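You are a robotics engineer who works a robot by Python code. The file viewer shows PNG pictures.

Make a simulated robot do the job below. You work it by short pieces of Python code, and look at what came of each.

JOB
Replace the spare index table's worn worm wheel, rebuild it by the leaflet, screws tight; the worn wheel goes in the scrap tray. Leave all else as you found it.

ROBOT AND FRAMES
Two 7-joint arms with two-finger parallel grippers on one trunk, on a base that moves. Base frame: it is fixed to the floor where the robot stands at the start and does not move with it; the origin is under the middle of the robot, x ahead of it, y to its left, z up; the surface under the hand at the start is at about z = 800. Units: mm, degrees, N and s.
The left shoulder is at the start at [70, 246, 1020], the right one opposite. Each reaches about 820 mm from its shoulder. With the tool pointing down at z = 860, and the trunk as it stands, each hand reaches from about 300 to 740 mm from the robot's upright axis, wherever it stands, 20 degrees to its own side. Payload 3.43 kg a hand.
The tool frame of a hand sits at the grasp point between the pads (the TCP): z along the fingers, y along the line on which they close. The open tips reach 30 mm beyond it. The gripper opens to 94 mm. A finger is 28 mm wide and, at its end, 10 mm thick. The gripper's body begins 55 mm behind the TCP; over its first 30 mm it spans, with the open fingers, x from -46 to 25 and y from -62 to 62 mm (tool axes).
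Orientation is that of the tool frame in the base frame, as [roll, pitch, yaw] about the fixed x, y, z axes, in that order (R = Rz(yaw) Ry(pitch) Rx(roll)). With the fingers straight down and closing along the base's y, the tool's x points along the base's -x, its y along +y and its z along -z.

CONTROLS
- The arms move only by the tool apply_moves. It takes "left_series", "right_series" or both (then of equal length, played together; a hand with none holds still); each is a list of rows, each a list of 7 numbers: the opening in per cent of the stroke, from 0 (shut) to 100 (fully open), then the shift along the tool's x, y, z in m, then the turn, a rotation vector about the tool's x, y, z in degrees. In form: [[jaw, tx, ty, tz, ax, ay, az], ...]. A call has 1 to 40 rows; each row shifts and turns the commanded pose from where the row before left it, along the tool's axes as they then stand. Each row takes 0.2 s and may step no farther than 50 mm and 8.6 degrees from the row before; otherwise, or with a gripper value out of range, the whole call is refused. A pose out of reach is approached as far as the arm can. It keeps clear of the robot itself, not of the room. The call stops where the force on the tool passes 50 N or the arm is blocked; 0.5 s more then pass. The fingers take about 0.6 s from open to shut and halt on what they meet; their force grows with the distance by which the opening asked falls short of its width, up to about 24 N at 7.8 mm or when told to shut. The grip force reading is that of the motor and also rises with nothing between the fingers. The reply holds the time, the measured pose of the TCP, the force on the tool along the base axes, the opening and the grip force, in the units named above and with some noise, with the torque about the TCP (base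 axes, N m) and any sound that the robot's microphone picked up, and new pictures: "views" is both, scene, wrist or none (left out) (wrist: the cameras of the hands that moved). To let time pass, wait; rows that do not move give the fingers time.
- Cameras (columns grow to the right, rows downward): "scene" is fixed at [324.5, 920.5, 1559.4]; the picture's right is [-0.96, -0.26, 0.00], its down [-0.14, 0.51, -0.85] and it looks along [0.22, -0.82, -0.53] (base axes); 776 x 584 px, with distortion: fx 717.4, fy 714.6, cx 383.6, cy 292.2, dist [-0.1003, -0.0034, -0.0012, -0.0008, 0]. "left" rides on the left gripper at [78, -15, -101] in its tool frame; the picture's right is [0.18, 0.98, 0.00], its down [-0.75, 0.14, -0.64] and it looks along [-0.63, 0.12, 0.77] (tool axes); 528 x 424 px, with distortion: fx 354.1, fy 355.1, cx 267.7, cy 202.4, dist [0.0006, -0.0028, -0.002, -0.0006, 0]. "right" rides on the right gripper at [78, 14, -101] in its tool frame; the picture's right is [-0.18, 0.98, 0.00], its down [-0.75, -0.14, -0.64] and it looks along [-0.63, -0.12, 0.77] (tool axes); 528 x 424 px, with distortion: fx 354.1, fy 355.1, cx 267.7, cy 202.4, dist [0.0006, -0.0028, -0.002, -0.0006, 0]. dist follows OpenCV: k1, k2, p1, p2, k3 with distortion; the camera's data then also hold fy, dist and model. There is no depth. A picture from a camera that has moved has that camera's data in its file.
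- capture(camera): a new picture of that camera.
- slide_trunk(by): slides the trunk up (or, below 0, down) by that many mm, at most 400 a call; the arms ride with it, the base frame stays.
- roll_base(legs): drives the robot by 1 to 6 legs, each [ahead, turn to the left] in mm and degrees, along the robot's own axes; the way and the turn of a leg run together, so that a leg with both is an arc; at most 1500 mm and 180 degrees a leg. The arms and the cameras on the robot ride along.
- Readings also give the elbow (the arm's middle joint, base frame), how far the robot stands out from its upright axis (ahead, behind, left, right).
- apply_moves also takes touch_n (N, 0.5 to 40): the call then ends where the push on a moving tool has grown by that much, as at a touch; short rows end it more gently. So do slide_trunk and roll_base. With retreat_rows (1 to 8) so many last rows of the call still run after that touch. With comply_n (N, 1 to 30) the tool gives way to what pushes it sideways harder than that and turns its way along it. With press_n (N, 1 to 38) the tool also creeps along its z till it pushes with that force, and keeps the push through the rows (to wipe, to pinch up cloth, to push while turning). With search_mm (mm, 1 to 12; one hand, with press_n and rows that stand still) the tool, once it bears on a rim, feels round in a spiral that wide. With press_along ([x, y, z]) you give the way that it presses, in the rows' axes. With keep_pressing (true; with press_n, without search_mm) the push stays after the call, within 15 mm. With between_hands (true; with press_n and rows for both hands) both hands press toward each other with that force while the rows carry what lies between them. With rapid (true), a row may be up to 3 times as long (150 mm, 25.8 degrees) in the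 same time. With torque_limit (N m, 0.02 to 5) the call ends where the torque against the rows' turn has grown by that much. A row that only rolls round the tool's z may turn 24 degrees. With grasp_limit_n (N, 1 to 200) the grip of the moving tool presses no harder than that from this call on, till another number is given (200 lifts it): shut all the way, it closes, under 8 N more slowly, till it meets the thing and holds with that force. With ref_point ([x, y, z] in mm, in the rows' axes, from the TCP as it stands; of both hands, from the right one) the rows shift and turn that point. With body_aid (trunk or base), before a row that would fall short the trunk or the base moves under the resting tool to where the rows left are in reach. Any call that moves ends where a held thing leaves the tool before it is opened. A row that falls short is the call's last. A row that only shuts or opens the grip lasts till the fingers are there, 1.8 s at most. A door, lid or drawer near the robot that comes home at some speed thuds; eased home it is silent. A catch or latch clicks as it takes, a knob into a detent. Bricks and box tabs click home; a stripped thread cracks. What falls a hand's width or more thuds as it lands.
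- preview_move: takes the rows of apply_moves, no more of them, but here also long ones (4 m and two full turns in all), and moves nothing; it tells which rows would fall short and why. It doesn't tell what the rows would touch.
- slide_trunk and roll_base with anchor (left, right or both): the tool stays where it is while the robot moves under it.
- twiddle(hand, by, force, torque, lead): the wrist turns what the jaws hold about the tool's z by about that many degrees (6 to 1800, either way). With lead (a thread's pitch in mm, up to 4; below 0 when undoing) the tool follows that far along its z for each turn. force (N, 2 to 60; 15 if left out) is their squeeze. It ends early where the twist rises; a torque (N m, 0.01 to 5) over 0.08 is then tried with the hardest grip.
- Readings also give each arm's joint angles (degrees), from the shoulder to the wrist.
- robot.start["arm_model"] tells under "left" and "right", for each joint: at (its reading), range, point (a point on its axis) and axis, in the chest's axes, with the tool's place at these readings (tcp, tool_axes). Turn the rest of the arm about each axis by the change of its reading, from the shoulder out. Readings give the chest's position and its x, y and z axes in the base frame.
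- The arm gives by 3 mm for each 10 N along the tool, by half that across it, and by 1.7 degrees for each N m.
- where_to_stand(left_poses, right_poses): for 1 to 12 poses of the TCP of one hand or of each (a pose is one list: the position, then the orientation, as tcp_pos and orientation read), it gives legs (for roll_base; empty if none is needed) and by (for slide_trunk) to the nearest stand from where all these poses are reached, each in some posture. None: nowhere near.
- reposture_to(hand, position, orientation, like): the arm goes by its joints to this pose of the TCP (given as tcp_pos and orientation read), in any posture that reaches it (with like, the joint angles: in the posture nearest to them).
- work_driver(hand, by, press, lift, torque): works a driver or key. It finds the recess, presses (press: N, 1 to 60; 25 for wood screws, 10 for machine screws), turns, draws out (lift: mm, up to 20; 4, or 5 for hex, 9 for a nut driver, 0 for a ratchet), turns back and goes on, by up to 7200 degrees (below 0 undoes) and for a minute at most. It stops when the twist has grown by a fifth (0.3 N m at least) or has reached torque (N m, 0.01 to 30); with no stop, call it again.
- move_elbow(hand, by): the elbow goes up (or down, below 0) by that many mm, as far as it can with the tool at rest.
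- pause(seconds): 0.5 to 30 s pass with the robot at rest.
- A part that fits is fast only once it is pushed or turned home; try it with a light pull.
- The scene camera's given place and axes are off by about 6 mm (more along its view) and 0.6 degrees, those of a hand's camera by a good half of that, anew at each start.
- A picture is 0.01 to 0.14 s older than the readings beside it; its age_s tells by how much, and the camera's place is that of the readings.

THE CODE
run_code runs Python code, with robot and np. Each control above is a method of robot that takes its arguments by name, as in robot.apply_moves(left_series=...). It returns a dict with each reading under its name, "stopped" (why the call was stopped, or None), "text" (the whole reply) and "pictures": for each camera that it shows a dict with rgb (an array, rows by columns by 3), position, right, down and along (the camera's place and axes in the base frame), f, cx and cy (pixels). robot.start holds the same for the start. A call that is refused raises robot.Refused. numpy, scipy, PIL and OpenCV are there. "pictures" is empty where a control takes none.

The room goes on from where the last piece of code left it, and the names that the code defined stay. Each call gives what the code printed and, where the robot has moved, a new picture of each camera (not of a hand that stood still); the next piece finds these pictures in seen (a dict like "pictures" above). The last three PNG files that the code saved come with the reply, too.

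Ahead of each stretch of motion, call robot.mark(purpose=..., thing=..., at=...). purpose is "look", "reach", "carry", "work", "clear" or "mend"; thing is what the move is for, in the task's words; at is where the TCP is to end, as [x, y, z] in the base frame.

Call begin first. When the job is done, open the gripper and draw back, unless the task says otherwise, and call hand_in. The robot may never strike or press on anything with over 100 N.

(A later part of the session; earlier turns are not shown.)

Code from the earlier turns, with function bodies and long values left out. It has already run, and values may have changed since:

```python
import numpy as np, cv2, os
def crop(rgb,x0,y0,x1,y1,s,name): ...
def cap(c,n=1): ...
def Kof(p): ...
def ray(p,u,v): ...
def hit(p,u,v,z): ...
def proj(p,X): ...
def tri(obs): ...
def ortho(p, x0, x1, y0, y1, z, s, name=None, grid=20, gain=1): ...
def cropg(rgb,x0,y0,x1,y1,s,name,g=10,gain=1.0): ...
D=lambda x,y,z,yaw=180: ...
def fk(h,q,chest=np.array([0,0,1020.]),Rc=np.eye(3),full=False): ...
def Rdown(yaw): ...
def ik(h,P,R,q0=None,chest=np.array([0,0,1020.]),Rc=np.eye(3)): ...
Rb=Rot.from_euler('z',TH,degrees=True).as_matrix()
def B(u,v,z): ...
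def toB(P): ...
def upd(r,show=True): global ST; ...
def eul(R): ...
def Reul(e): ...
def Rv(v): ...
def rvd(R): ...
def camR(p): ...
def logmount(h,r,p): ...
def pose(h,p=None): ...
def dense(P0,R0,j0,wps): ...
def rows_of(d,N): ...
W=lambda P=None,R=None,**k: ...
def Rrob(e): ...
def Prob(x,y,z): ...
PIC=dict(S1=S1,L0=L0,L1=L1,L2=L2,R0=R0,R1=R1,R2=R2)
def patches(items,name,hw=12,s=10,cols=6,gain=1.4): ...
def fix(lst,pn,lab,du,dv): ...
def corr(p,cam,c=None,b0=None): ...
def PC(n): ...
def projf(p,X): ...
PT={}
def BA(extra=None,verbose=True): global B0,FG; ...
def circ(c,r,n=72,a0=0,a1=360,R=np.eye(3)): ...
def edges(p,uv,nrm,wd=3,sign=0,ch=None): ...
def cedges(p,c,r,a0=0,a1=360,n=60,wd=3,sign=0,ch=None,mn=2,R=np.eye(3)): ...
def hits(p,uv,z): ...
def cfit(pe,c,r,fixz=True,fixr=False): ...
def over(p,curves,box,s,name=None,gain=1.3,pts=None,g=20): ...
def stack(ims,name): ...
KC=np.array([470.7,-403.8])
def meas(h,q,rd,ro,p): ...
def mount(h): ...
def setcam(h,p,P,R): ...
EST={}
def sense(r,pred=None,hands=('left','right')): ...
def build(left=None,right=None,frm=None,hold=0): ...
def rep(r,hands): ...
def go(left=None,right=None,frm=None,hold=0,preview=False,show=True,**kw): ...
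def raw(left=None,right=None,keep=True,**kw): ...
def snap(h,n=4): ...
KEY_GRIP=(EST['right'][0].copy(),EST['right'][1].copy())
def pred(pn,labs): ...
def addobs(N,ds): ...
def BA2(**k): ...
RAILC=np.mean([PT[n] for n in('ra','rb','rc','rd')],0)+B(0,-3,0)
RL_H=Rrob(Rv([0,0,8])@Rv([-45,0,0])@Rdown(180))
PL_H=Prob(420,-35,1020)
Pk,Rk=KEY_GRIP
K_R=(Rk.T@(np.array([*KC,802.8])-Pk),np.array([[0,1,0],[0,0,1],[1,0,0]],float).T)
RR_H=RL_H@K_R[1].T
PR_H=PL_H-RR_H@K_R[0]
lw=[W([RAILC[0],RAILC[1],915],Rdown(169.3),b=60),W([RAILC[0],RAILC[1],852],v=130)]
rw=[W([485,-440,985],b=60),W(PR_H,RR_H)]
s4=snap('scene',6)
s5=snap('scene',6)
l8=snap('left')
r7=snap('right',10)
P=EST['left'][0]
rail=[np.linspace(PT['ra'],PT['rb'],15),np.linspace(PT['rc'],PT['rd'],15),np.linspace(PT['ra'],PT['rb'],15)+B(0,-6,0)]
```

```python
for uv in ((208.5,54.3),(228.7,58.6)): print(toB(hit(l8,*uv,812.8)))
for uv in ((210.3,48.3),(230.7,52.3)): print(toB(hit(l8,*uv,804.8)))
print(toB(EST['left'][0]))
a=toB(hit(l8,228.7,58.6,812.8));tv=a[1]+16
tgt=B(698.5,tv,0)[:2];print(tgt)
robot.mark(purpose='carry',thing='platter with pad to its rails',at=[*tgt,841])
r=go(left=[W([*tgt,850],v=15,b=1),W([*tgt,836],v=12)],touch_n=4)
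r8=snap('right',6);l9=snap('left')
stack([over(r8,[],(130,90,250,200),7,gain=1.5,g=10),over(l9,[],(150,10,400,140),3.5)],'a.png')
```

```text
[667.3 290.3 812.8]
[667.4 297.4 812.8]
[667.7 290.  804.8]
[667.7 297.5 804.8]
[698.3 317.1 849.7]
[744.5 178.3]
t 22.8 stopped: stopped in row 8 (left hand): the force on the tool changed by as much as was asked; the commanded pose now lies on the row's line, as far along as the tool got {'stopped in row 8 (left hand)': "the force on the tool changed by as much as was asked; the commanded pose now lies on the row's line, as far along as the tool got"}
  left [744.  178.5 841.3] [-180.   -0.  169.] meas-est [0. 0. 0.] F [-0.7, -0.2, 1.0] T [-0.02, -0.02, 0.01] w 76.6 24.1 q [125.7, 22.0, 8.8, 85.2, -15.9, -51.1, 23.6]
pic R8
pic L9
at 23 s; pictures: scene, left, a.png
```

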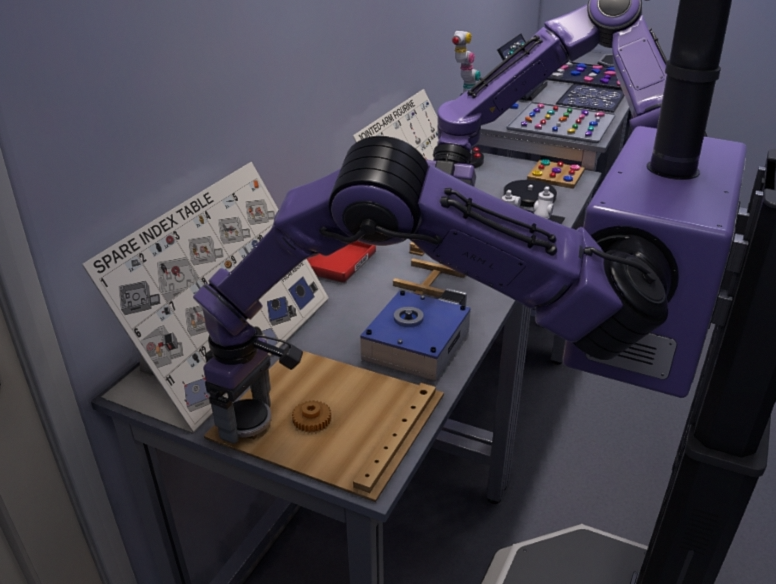

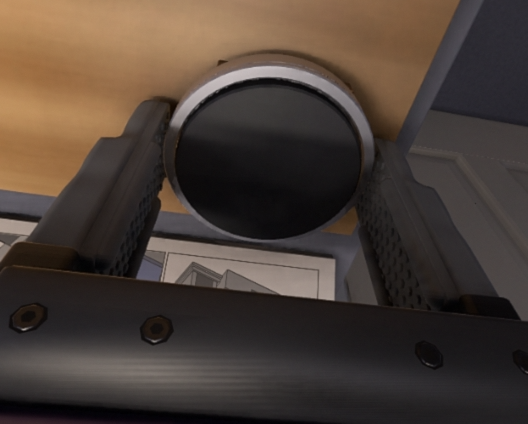

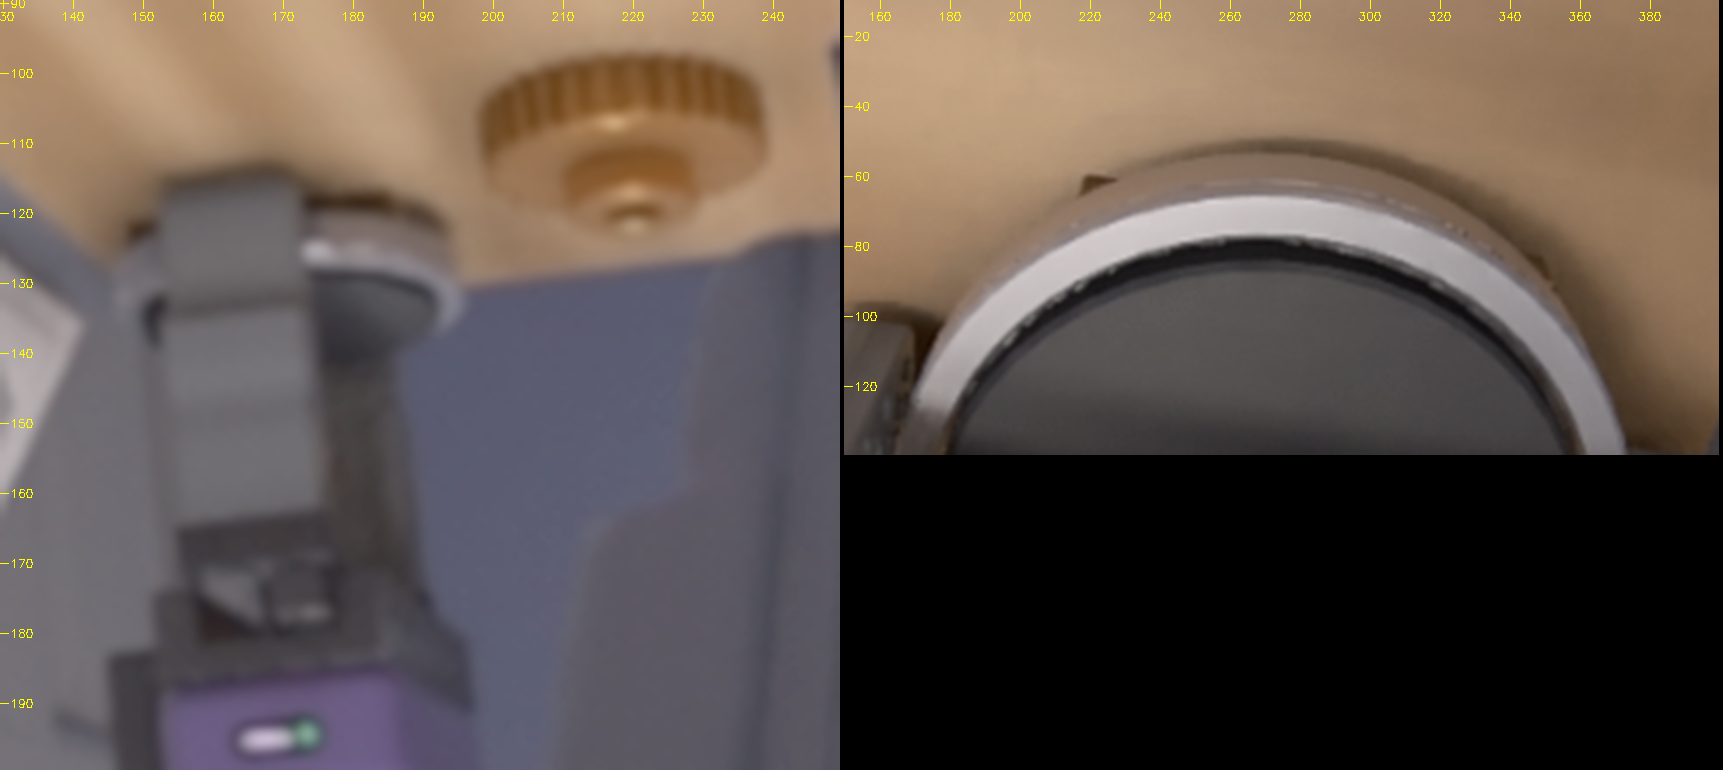

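```python
PLAT_REST=(EST['left'][0].copy(),EST['left'][1].copy())
robot.mark(purpose='clear',thing='platter with pad',at=list(EST['left'][0]+[0,0,50]))
r=raw(left=[[97,0,0,0,0,0,0]]*2,views='none')
def keyR():
    P,R=EST['right'];return P+R@K_R[0],R@K_R[1]
Pk,Rk=keyR();print(Pk,eul(Rk))
P=EST['left'][0]
lw=[W(P+[0,0,70],b=35),W(Pk-70*Rk[:,2],Rk,jaw=28)]
robot.mark(purpose='reach',thing='hex key in the right hand',at=list(Pk-70*Rk[:,2]))
r=go(left=lw)
l10=snap('left');r9=snap('right')
def keypts(P,R,L=91.5,S=33.5): return np.vstack([np.linspace([0,0,0],[0,0,L],24),np.linspace([0,0,0],[S,0,0],10)])@R.T+P
kp=keypts(*keyR())
stack([over(l10,[kp],(170,0,370,220),4,gain=1.5),over(r9,[kp],(150,60,380,280),4,gain=1.5)],'a.png')
```

```text
t 23.4 stopped: None {}
  left [744.3 178.5 841.4] [-180.    0.  169.] meas-est [0.2 0.  0.1] F [-0.3, -0.5, 0.8] T [-0.01, -0.03, 0.04] w 91.5 0.0 q [125.7, 22.0, 8.8, 85.1, -15.9, -51.1, 23.6]
[ 534.4 -145.4 1019.4] [-134.9    0.1  176.3]
t 26.7 stopped: None {}
  left [ 537.2  -96.4 1068.6] [-135.     0.1  176.4] meas-est [-0.2 -0.6 -0.3] F [1.2, 0.9, -0.1] T [0.01, 0.01, -0.01] w 26.0 0.1 q [156.0, 30.4, 36.3, 124.2, 9.3, -31.0, 34.8]
pic L10
pic R9
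at 27 s; pictures: scene, left, a.png
```

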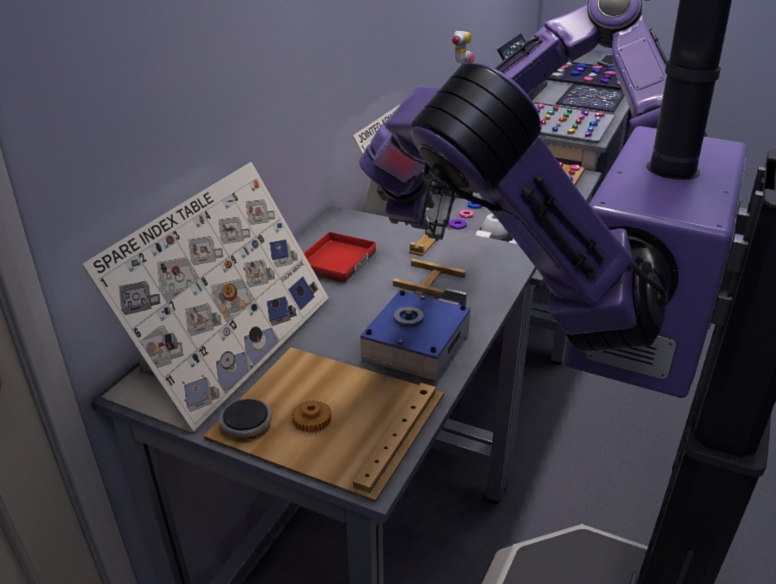

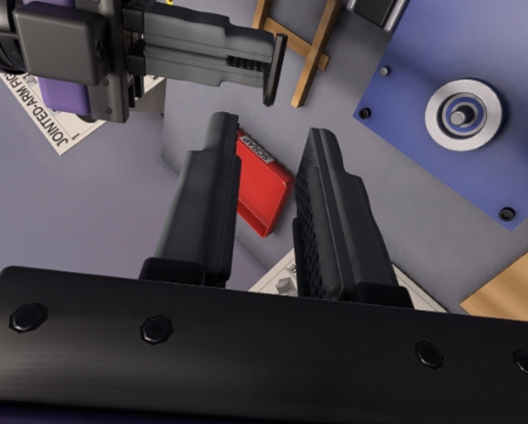

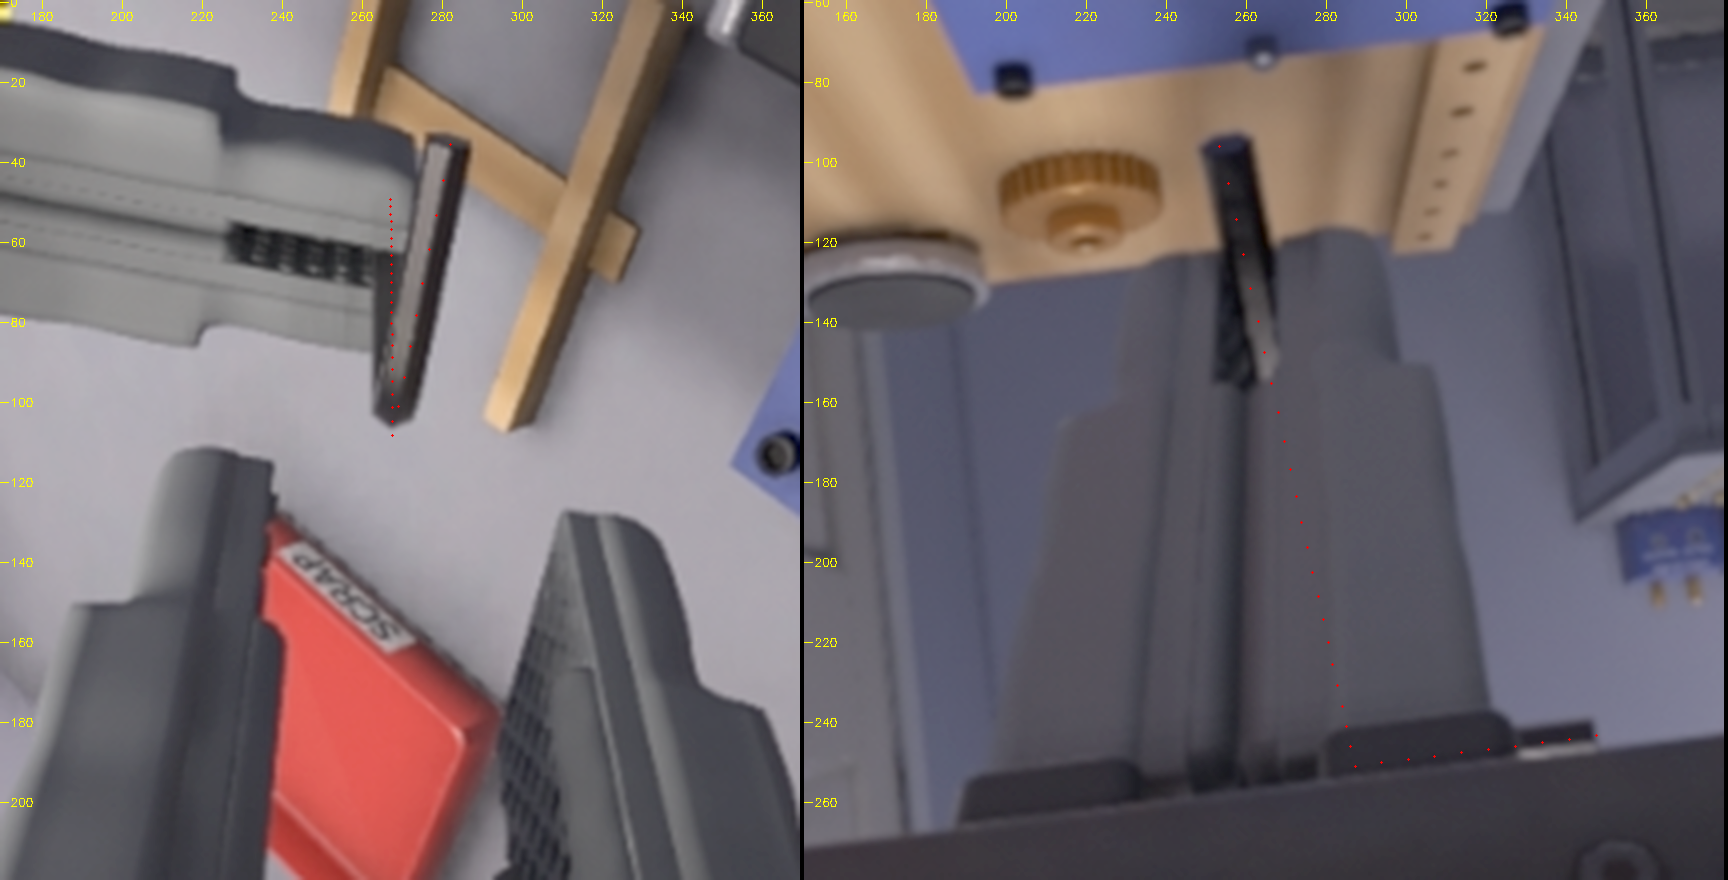

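```python
K_R=(np.array([-66.2,0,28.1]),K_R[1]);Pk,Rk=keyR()
N=pred('L10',['pinR','FR','FL','bd','h2','h4'])+pred('R9',['FL','NL','pinL'])+pred('L6',['pinL','pinR','h2','bd'])
patches(N,'b.png')
robot.mark(purpose='reach',thing='hex key in the right hand',at=list(Pk))
go(left=[W(Pk,Rk,v=90)],preview=True)
r=go(left=[W(Pk,Rk,v=90)],views='none')
l11=snap('left');r10=snap('right');kp=keypts(*keyR())
stack([over(l11,[kp],(170,40,370,260),4,gain=1.5),over(r10,[kp],(170,60,380,280),4,gain=1.5)],'a.png')
```

```text
5 rows: every row is in reach
t 28.2 stopped: None {}
  left [ 534.1 -146.1 1019.7] [-134.9    0.1  176.4] meas-est [ 0.5 -0.8  0.3] F [-0.4, 0.4, 0.2] T [0.02, -0.03, 0.01] w 26.0 0.1 q [144.9, 21.9, 41.4, 120.5, 8.1, -20.0, 30.7]
pic L11
pic R10
at 28 s; pictures: scene, left, b.png, a.png
```

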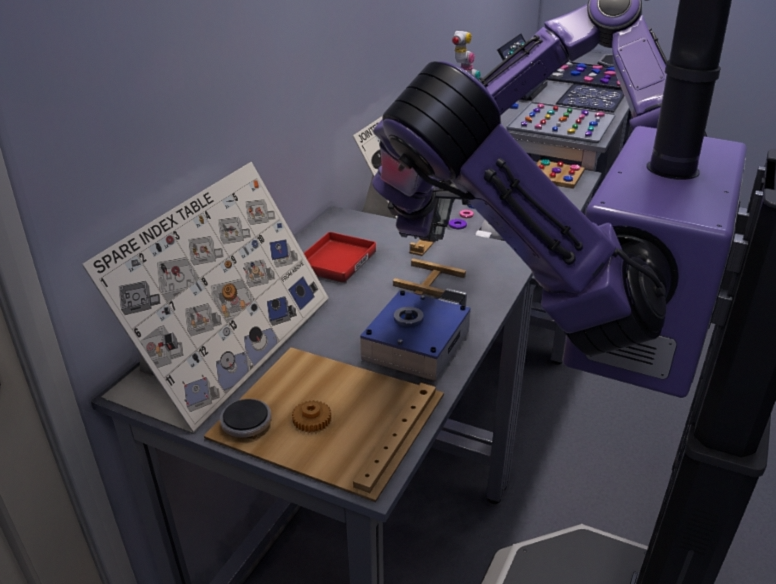

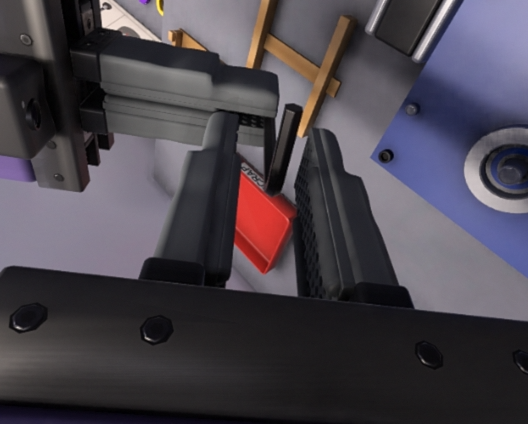

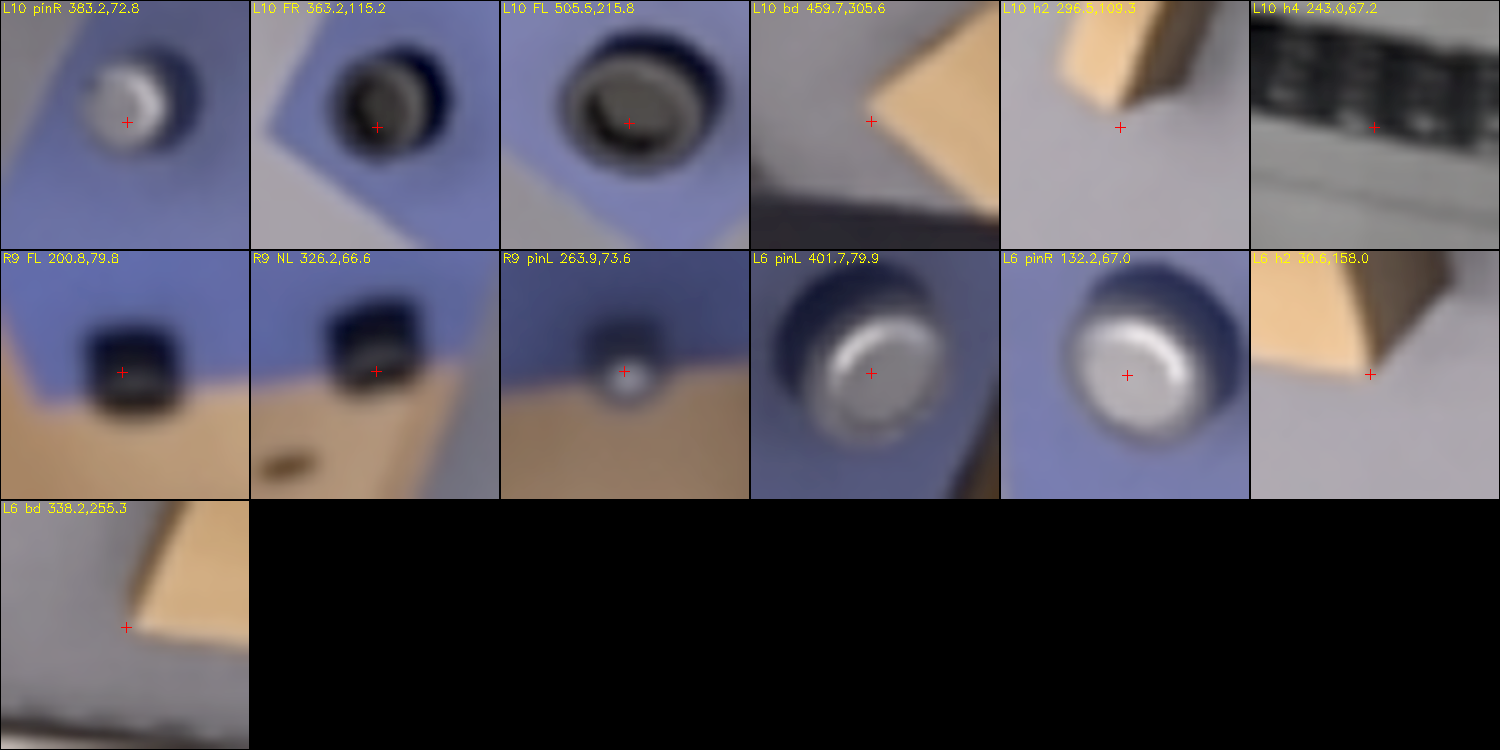

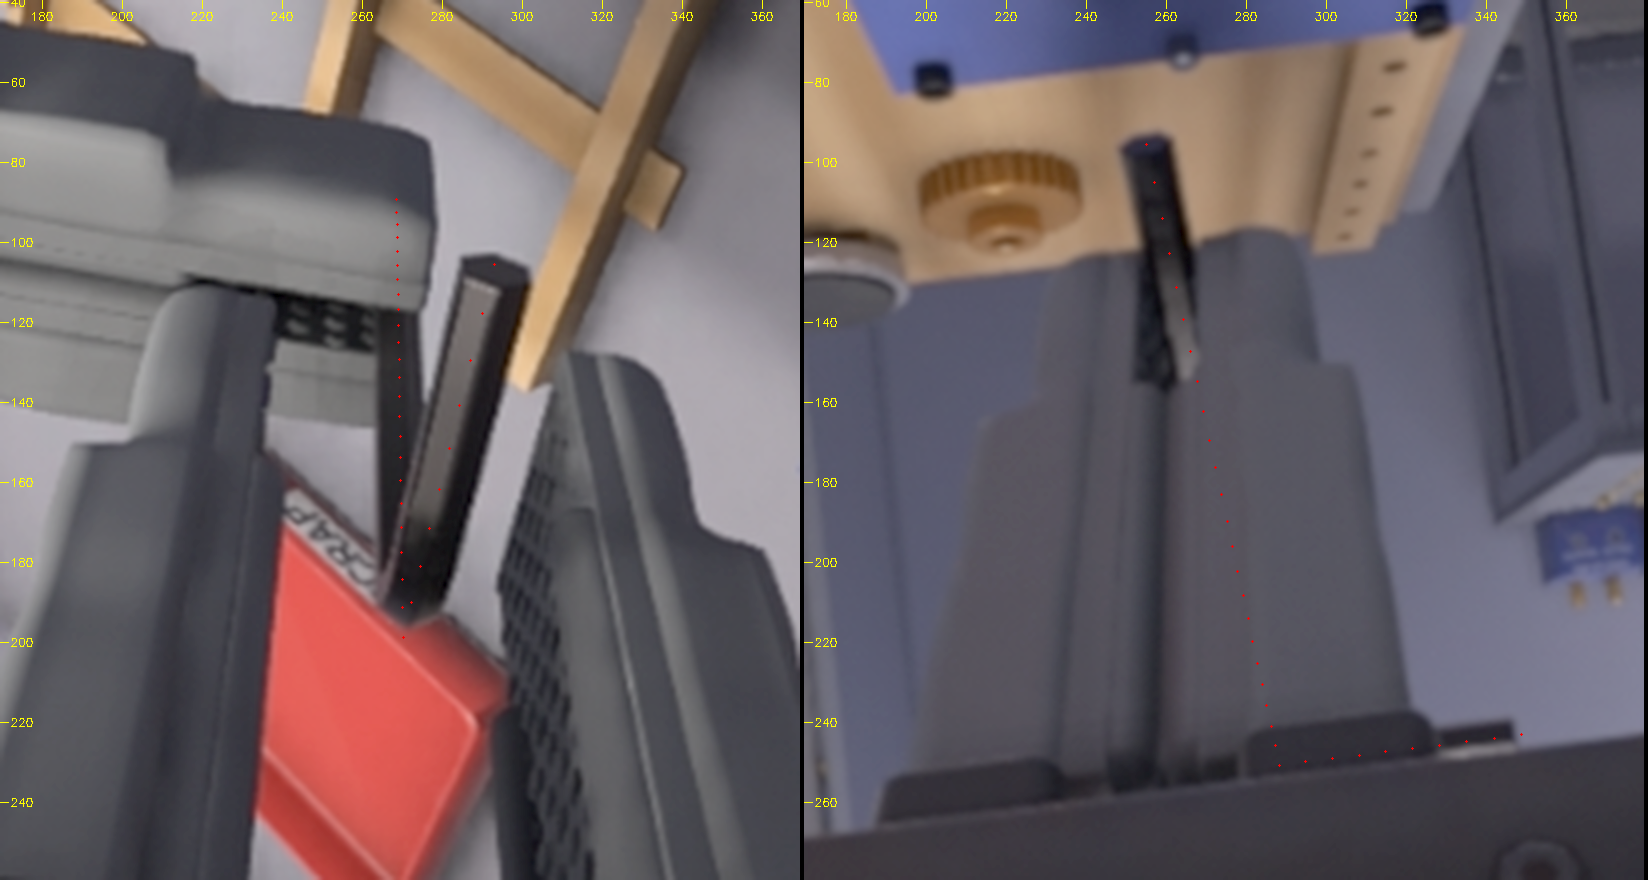

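```python
addobs(N,[(0,-1.5),(0,-1.7),(-.5,-1.4),(-.5,-1.6),(-.6,-1.5),None,(1.2,1.5),(0,-.2),(.3,1),(0,-.2),(.4,.1),(0,0),(.6,.5)])
P,R=EST['left'];Pk,Rk=keyR();print('key in left',R.T@(Pk-P),rvd(R.T@Rk))
HAND_L=(P.copy(),R.copy());HAND_R=(EST['right'][0].copy(),EST['right'][1].copy())
robot.mark(purpose='reach',thing='hex key in the right hand',at=list(P))
r=raw(left=[[0,0,0,0,0,0,0]]*2,views='none')
rep(r,['right'])
l12=snap('left')
over(l12,[keypts(*EST['left'])],(170,40,370,260),4,'a.png',gain=1.5);
```

```text
key in left [ 0.5  0.6 -0.3] [0.1 0.  0.1]
t 29.0 stopped: None {}
  left [ 534.3 -146.1 1019.8] [-135.     0.1  176.5] meas-est [ 0.2 -0.   0. ] F [-0.4, -1.9, 0.3] T [-0.05, -0.01, 0.0] w 8.2 23.9 q [144.9, 22.0, 41.3, 120.7, 8.0, -19.8, 30.6]
t 29.0 stopped: None {}
  right [ 529.4 -212.   992.7] [-179.8   44.8  -93.5] meas-est [-0.1  0.4 -0. ] F [0.6, 1.0, -0.3] T [-0.04, 0.03, 0.0] w 4.7 24.2 q [148.0, 34.3, 21.8, 117.3, 20.1, -49.6, -86.6]
pic L12
at 29 s; pictures: scene, left, a.png
```

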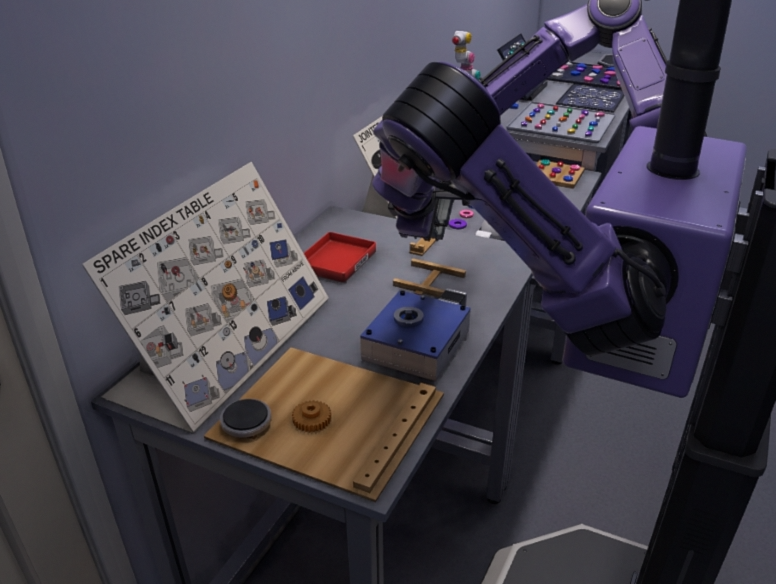

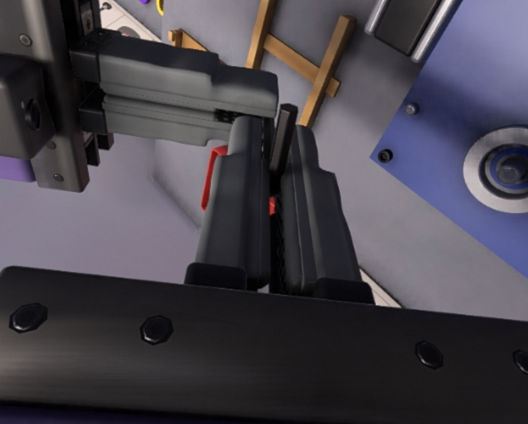

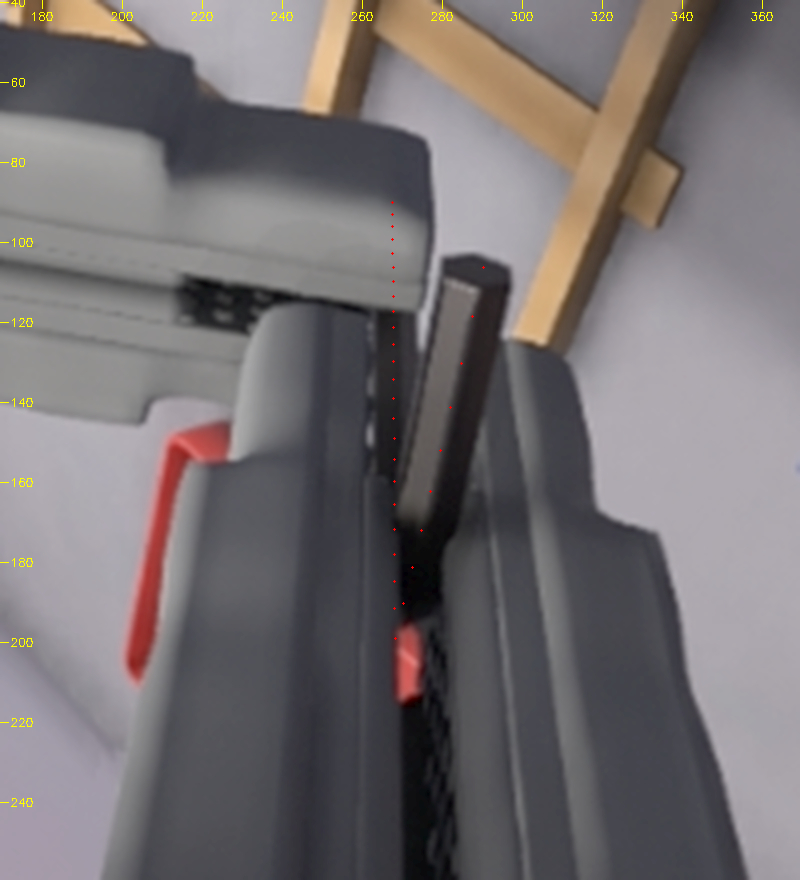

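```python
def toolcam(n):
    p=dict(PC(n));P,R=PIC[n]['tool'];p['position']=R.T@(p['position']-P)
    for k in('right','down','along'): p[k]=R.T@p[k]
    return p
def hitax(p,u,v,ax,val):
    d=ray(p,u,v);return p['position']+d*(val-p['position'][ax])/d[ax]
t=toolcam('L2')
a=cropg(PIC['L2']['rgb'],60,85,170,280,5,None,10,2.2);b=cropg(PIC['L2']['rgb'],350,130,480,325,5,None,10,2.2);c=cropg(PIC['L11']['rgb'],190,95,330,230,7,None,10,2.0)
stack([a,b,c],'a.png')
for z in (30,20,15,10,5,0,-10,-20): print(z,[np.round(projf(t,[x,y,z])[0],1).tolist() for x,y in((-12,-45.7),(12,45.7),(-12,45.7))],[np.round(projf(toolcam('L11'),[x,y,z])[0],1).tolist() for x,y in((13,-11.8),(13,11.8))])
q=dict(PC('L11'));P,R=HAND_R;q['position']=R.T@(q['position']-P)
for k in('right','down','along'): q[k]=R.T@q[k]
print([hitax(q,u,v,0,-13.4) for u,v in((275,116),(219,109))])
```

```text
30 [[152.1, 158.9], [387.4, 143.7], [365.7, 191.0]] [[243.3, 117.0], [304.7, 127.4]]
20 [[145.7, 173.2], [394.4, 157.5], [370.9, 205.9]] [[241.9, 130.0], [306.9, 140.7]]
15 [[142.2, 180.9], [398.2, 165.0], [373.6, 213.9]] [[241.1, 137.2], [308.2, 148.0]]
10 [[138.5, 189.1], [402.2, 173.0], [376.6, 222.3]] [[240.2, 144.8], [309.5, 155.8]]
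5 [[134.5, 197.8], [406.5, 181.5], [379.7, 231.3]] [[239.3, 152.9], [310.9, 164.1]]
0 [[130.4, 207.1], [411.1, 190.5], [382.9, 240.7]] [[238.4, 161.5], [312.4, 172.9]]
-10 [[121.2, 227.5], [421.3, 210.5], [390.1, 261.4]] [[236.3, 180.9], [315.8, 192.5]]
-20 [[110.6, 250.8], [432.9, 233.6], [398.2, 284.7]] [[233.8, 203.3], [319.7, 215.3]]
[array([-13.4,   4.3,  29.9]), array([-13.4,   3. ,   5.3])]
at 29 s; pictures: none, as the robot has not moved
```

View /workdir/runs/start0/a.png

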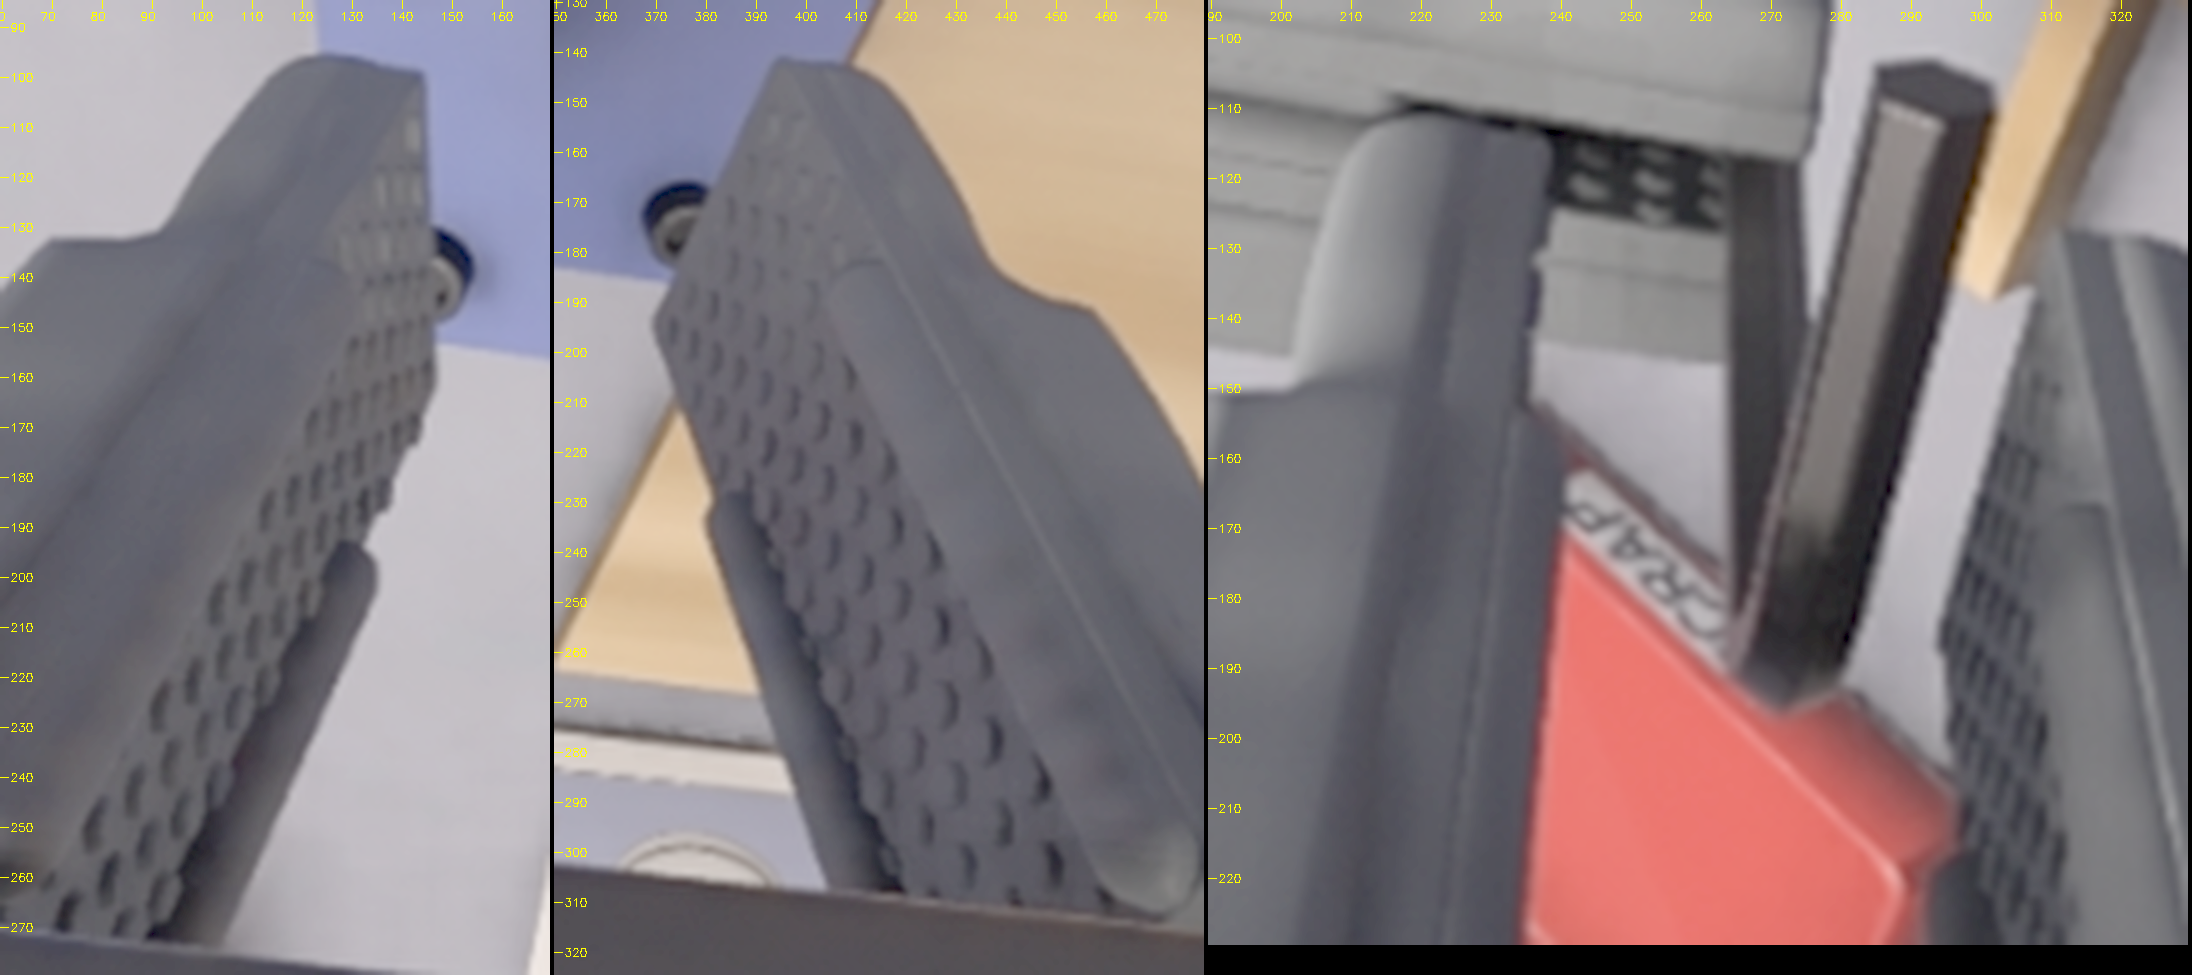

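```python
robot.mark(purpose='mend',thing='grip on the hex key',at=list(EST['left'][0]-8.3*EST['left'][1][:,2]))
r=raw(left=[[14,0,0,0,0,0,0],[14,0,0,0,0,0,0],[14,.0002,.0002,-.0042,0,0,0],[14,.0002,.0002,-.0041,0,0,0],[14,0,0,0,0,0,0],[0,0,0,0,0,0,0],[0,0,0,0,0,0,0]],views='none')
rep(r,['right'])
l13=snap('left');P,R=EST['left']
over(l13,[keypts(P+8*R[:,2],R)],(170,40,370,260),4,'a.png',gain=1.5);
```

```text
t 31.2 stopped: None {}
  left [ 534.3 -140.2 1025.4] [-134.9    0.2  176.5] meas-est [ 0.2 -0.4  0.1] F [-0.3, 0.2, 0.7] T [-0.06, -0.01, -0.01] w 4.4 23.7 q [146.2, 23.2, 40.8, 121.4, 8.2, -20.8, 30.8]
t 31.2 stopped: None {}
  right [ 529.4 -211.9  992.8] [-179.8   44.9  -93.5] meas-est [-0.1  0.2  0.1] F [0.3, -0.6, -0.5] T [0.04, 0.02, -0.04] w 4.7 23.9 q [148.0, 34.4, 21.8, 117.3, 20.2, -49.7, -86.6]
pic L13
at 31 s; pictures: scene, left, a.png
```

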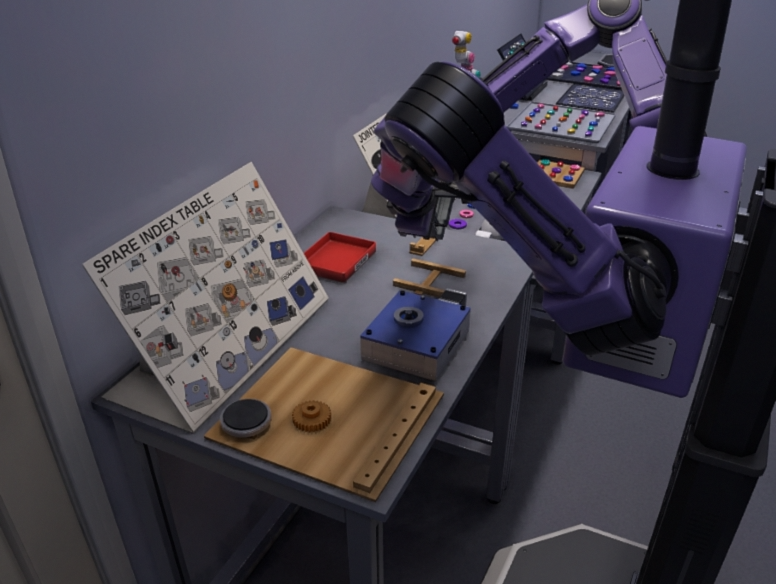

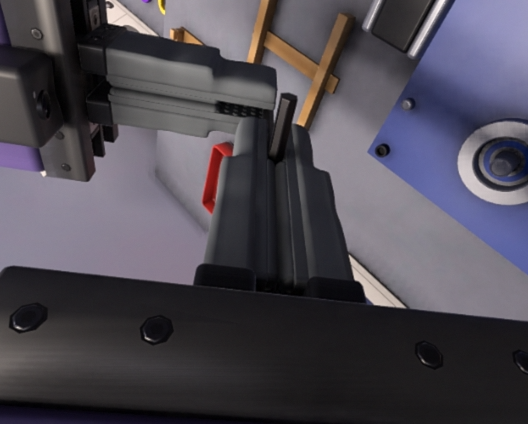

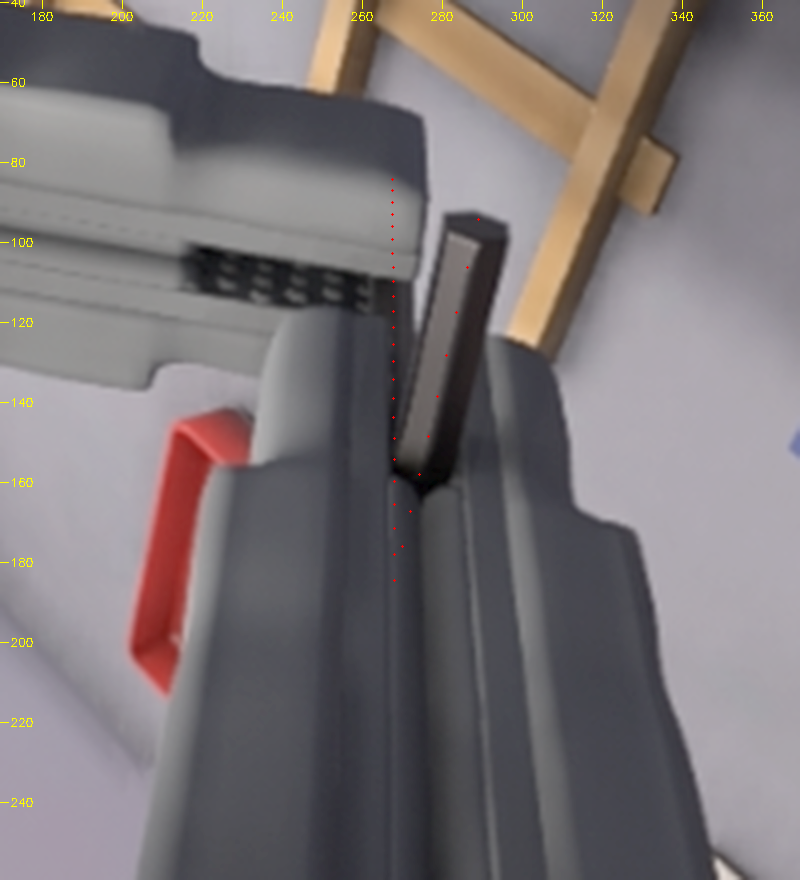

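```python
HAND_L=(EST['left'][0].copy(),EST['left'][1].copy());HAND_R=(EST['right'][0].copy(),EST['right'][1].copy())
N=pred('L13',['pinR','FR','h2']);patches(N,'b.png')
BA2()
P,R=EST['right']
RS=Rb@Rv([35,0,0])@Rdown(-90);print(RS[:,2],RS[:,0])
robot.mark(purpose='clear',thing='hex key (right hand lets go)',at=list(P-45*R[:,2]))
r=raw(right=[[25,0,0,0,0,0,0],[25,0,0,0,0,0,0],[30,0,0,-.008,0,0,0],[40,0,0,-.018,0,0,0],[50,0,0,-.012,0,0,0]],views='none')
l14=snap('left');r11=snap('right');P,R=EST['left'];kp=keypts(P+8*R[:,2],R)
stack([over(l14,[kp],(220,50,330,200),6,gain=1.5,g=10),over(r11,[kp],(180,20,380,260),4,gain=1.5)],'a.png')
```

```text
scene [2.06, -1.86, -0.02, 0.16, 0.02, 0.62]
left [0.19, -2.67, 8.52, -0.04, -0.22, 0.31]
right [0.51, 1.53, -7.13, 0.16, 0.07, -0.22]
b0 [ 1.1  0.8 -0. ] finger [13.5 29.7  1. ] cost 20.856816880415323
big res [('L2', 'pinL', [1.0, 0.2]), ('L4', 'pinL', [-0.9, -0.0]), ('R2', 'ff-', [-0.0, 0.8])]
FL [610.  -38.  858.1] [606.4  75.9 858.1]
FR [ 584.6 -174.4  857.4] [606.9 -62.8 857.4]
NL [493.8 -14.2 858.2] [487.8  77.7 858.2]
bd [751.9 -25.4 806.4] [743.6 114.6 806.4]
h2 [ 629.6 -281.1  814.7] [ 670.8 -159.4  814.7]
h3 [ 493.9 -357.4  813.9] [ 551.6 -259.5  813.9]
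h4 [ 611.  -379.3  814.4] [ 670.8 -259.3  814.4]
kA [ 496.7 -491.9  803.8] [ 579.4 -391.1  803.8]
pinL [552.  -24.2 857.9] [546.9  78.7 857.9]
pinR [ 545.2 -168.8  857.2] [567.1 -64.6 857.2]
ra [771.  158.6 814.3] [728.2 299.  814.3]
rb [711.9 168.8 814.5] [668.2 298.1 814.5]
rc [778.7 198.1 814.1] [728.4 339.2 814.1]
rd [719.2 208.8 815.2] [667.9 338.7 815.2]
[ 0.1  0.6 -0.8] [-0.2 -0.8 -0.6]
t 33.0 stopped: None {}
  right [ 527.8 -238.7 1020. ] [-179.9   44.9  -93.6] meas-est [0.4 0.  0.6] F [-0.4, -0.5, -0.4] T [0.03, 0.02, -0.01] w 46.9 0.0 q [153.3, 37.0, 18.7, 115.9, 20.5, -57.1, -82.8]
pic L14
pic R11
at 33 s; pictures: scene, right, b.png, a.png
```

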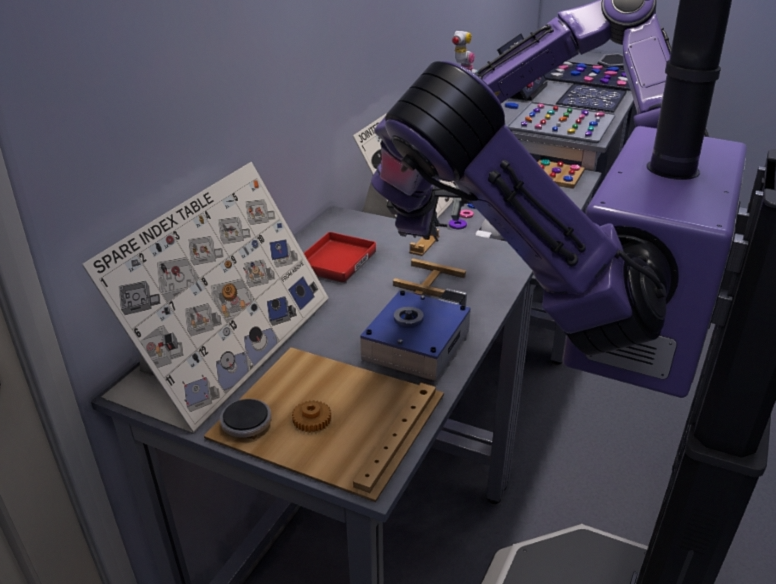

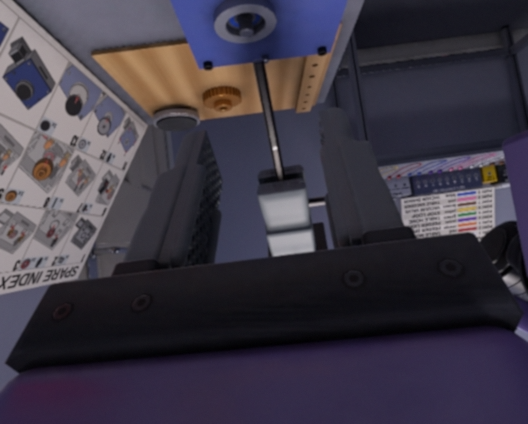

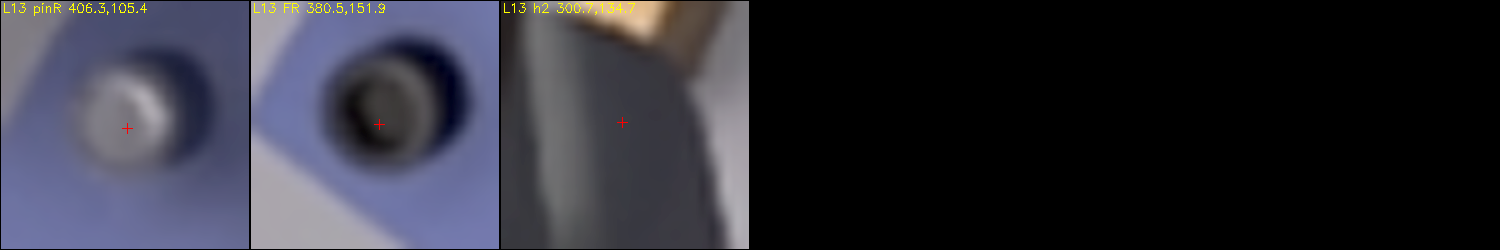

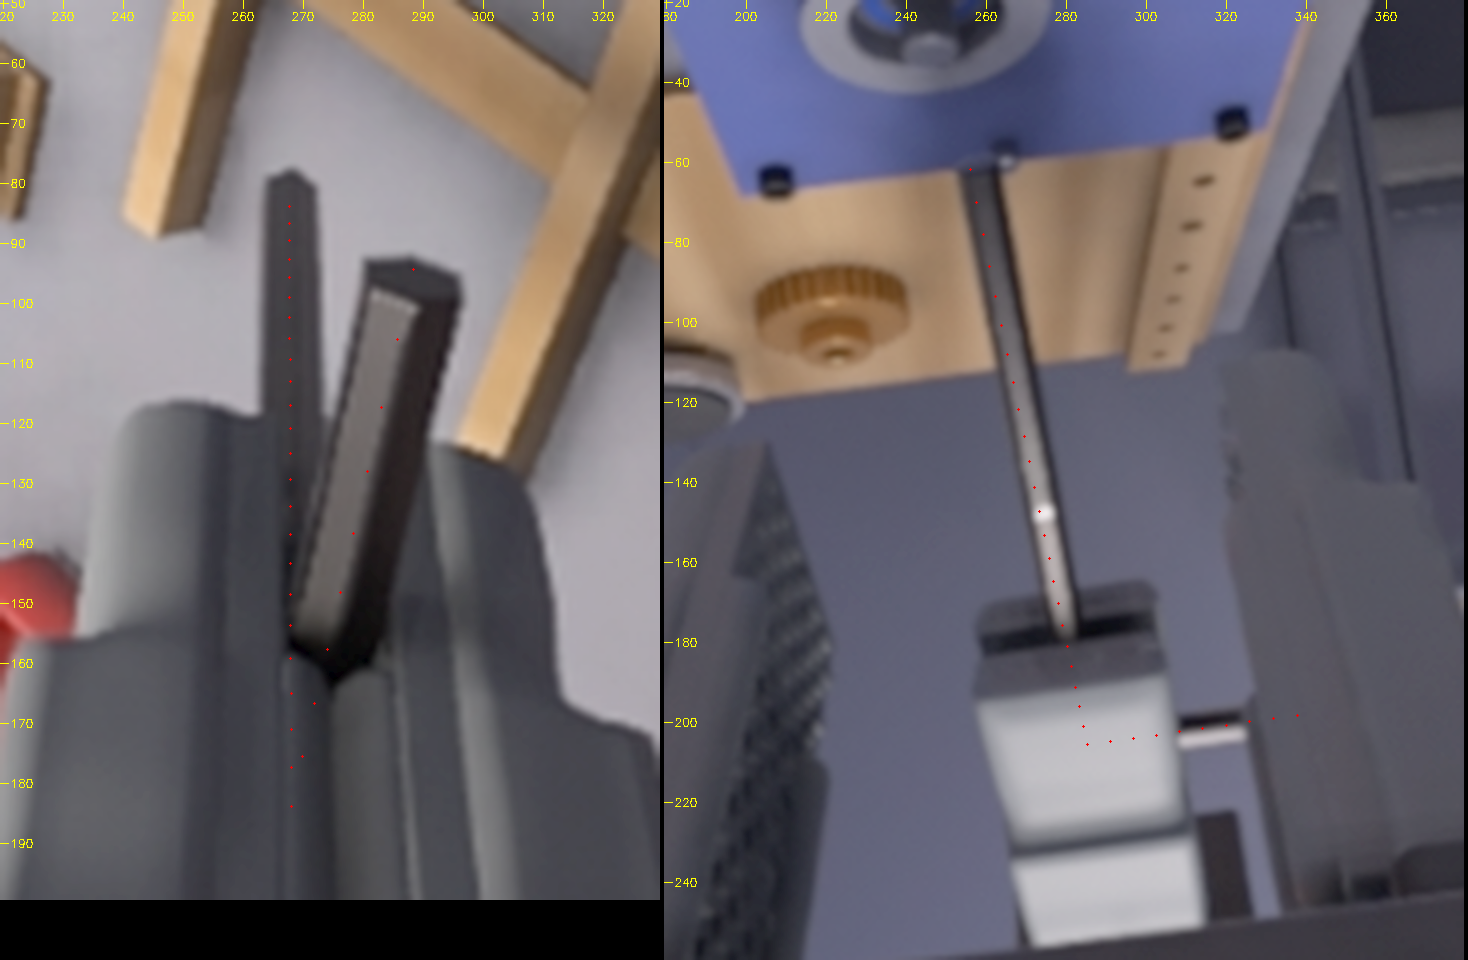

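```python
ex=lambda X:[(X['kA'][2]-802.9)/.3,(np.mean([X[n][2] for n in('ra','rb','rc','rd')])-813)/.5,(X['FL'][2]-X['FR'][2])/.2,(X['NL'][2]-X['FR'][2])/.2,(X['pinL'][2]-X['pinR'][2])/.2]
BA2(extra=ex,verbose=False);print({n:PT[n] for n in('FL','FR','NL')})
KL=99.5
lw=[W(PT['FR']+[0,0,KL+20],Rdown(160))]
rw=[W(B(560,-255,930),RS,jaw=80)]
go(left=lw,right=rw,preview=True)
robot.mark(purpose='carry',thing='hex key to the far right screw',at=list(lw[0]['P']))
r=go(left=lw,right=rw);print([l for l in r['text'].split('\n') if 'allow' in l])
l15=snap('left');r12=snap('right');P,R=EST['left'];kp=keypts(P+8*R[:,2],R)
u,v=projf(r12,PT['FR'])[0]
stack([over(l15,[kp,circ(PT['FR'],5,20)],(230,45,310,135),9,gain=1.5,g=10),over(r12,[kp,circ(PT['FR'],5,20)],(u-40,v-30,u+40,v+60),9,gain=1.5,g=10)],'a.png')
```

```text
{'FL': array([610. , -37.9, 857.7]), 'FR': array([ 584.5, -174.2,  857.7]), 'NL': array([493.6, -14. , 857.7])}
9 rows: every row is in reach
t 35.4 stopped: None {}
  left [ 584.5 -174.3  976.9] [-180.     0.1  160. ] meas-est [-0.  -0.1 -0.3] F [0.0, 0.4, 0.0] T [0.0, 0.05, -0.03] w 4.4 24.3 q [140.5, -13.7, 38.1, 83.9, 1.6, -68.0, 57.7]
  right [ 502.5 -354.9  929.9] [-179.9   35.  -100.6] meas-est [-0.6 -0.4 -0.2] F [-0.5, 0.1, 0.3] T [0.03, 0.02, 0.0] w 75.1 0.0 q [154.1, 41.5, 0.3, 116.3, 8.0, -50.8, -90.6]
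["left joints allow a turn about the tool's z of: [300.0, 0.0]", "right joints allow a turn about the tool's z of: [300.0, -120.0]"]
pic L15
pic R12
at 35 s; pictures: scene, right, left, a.png
```

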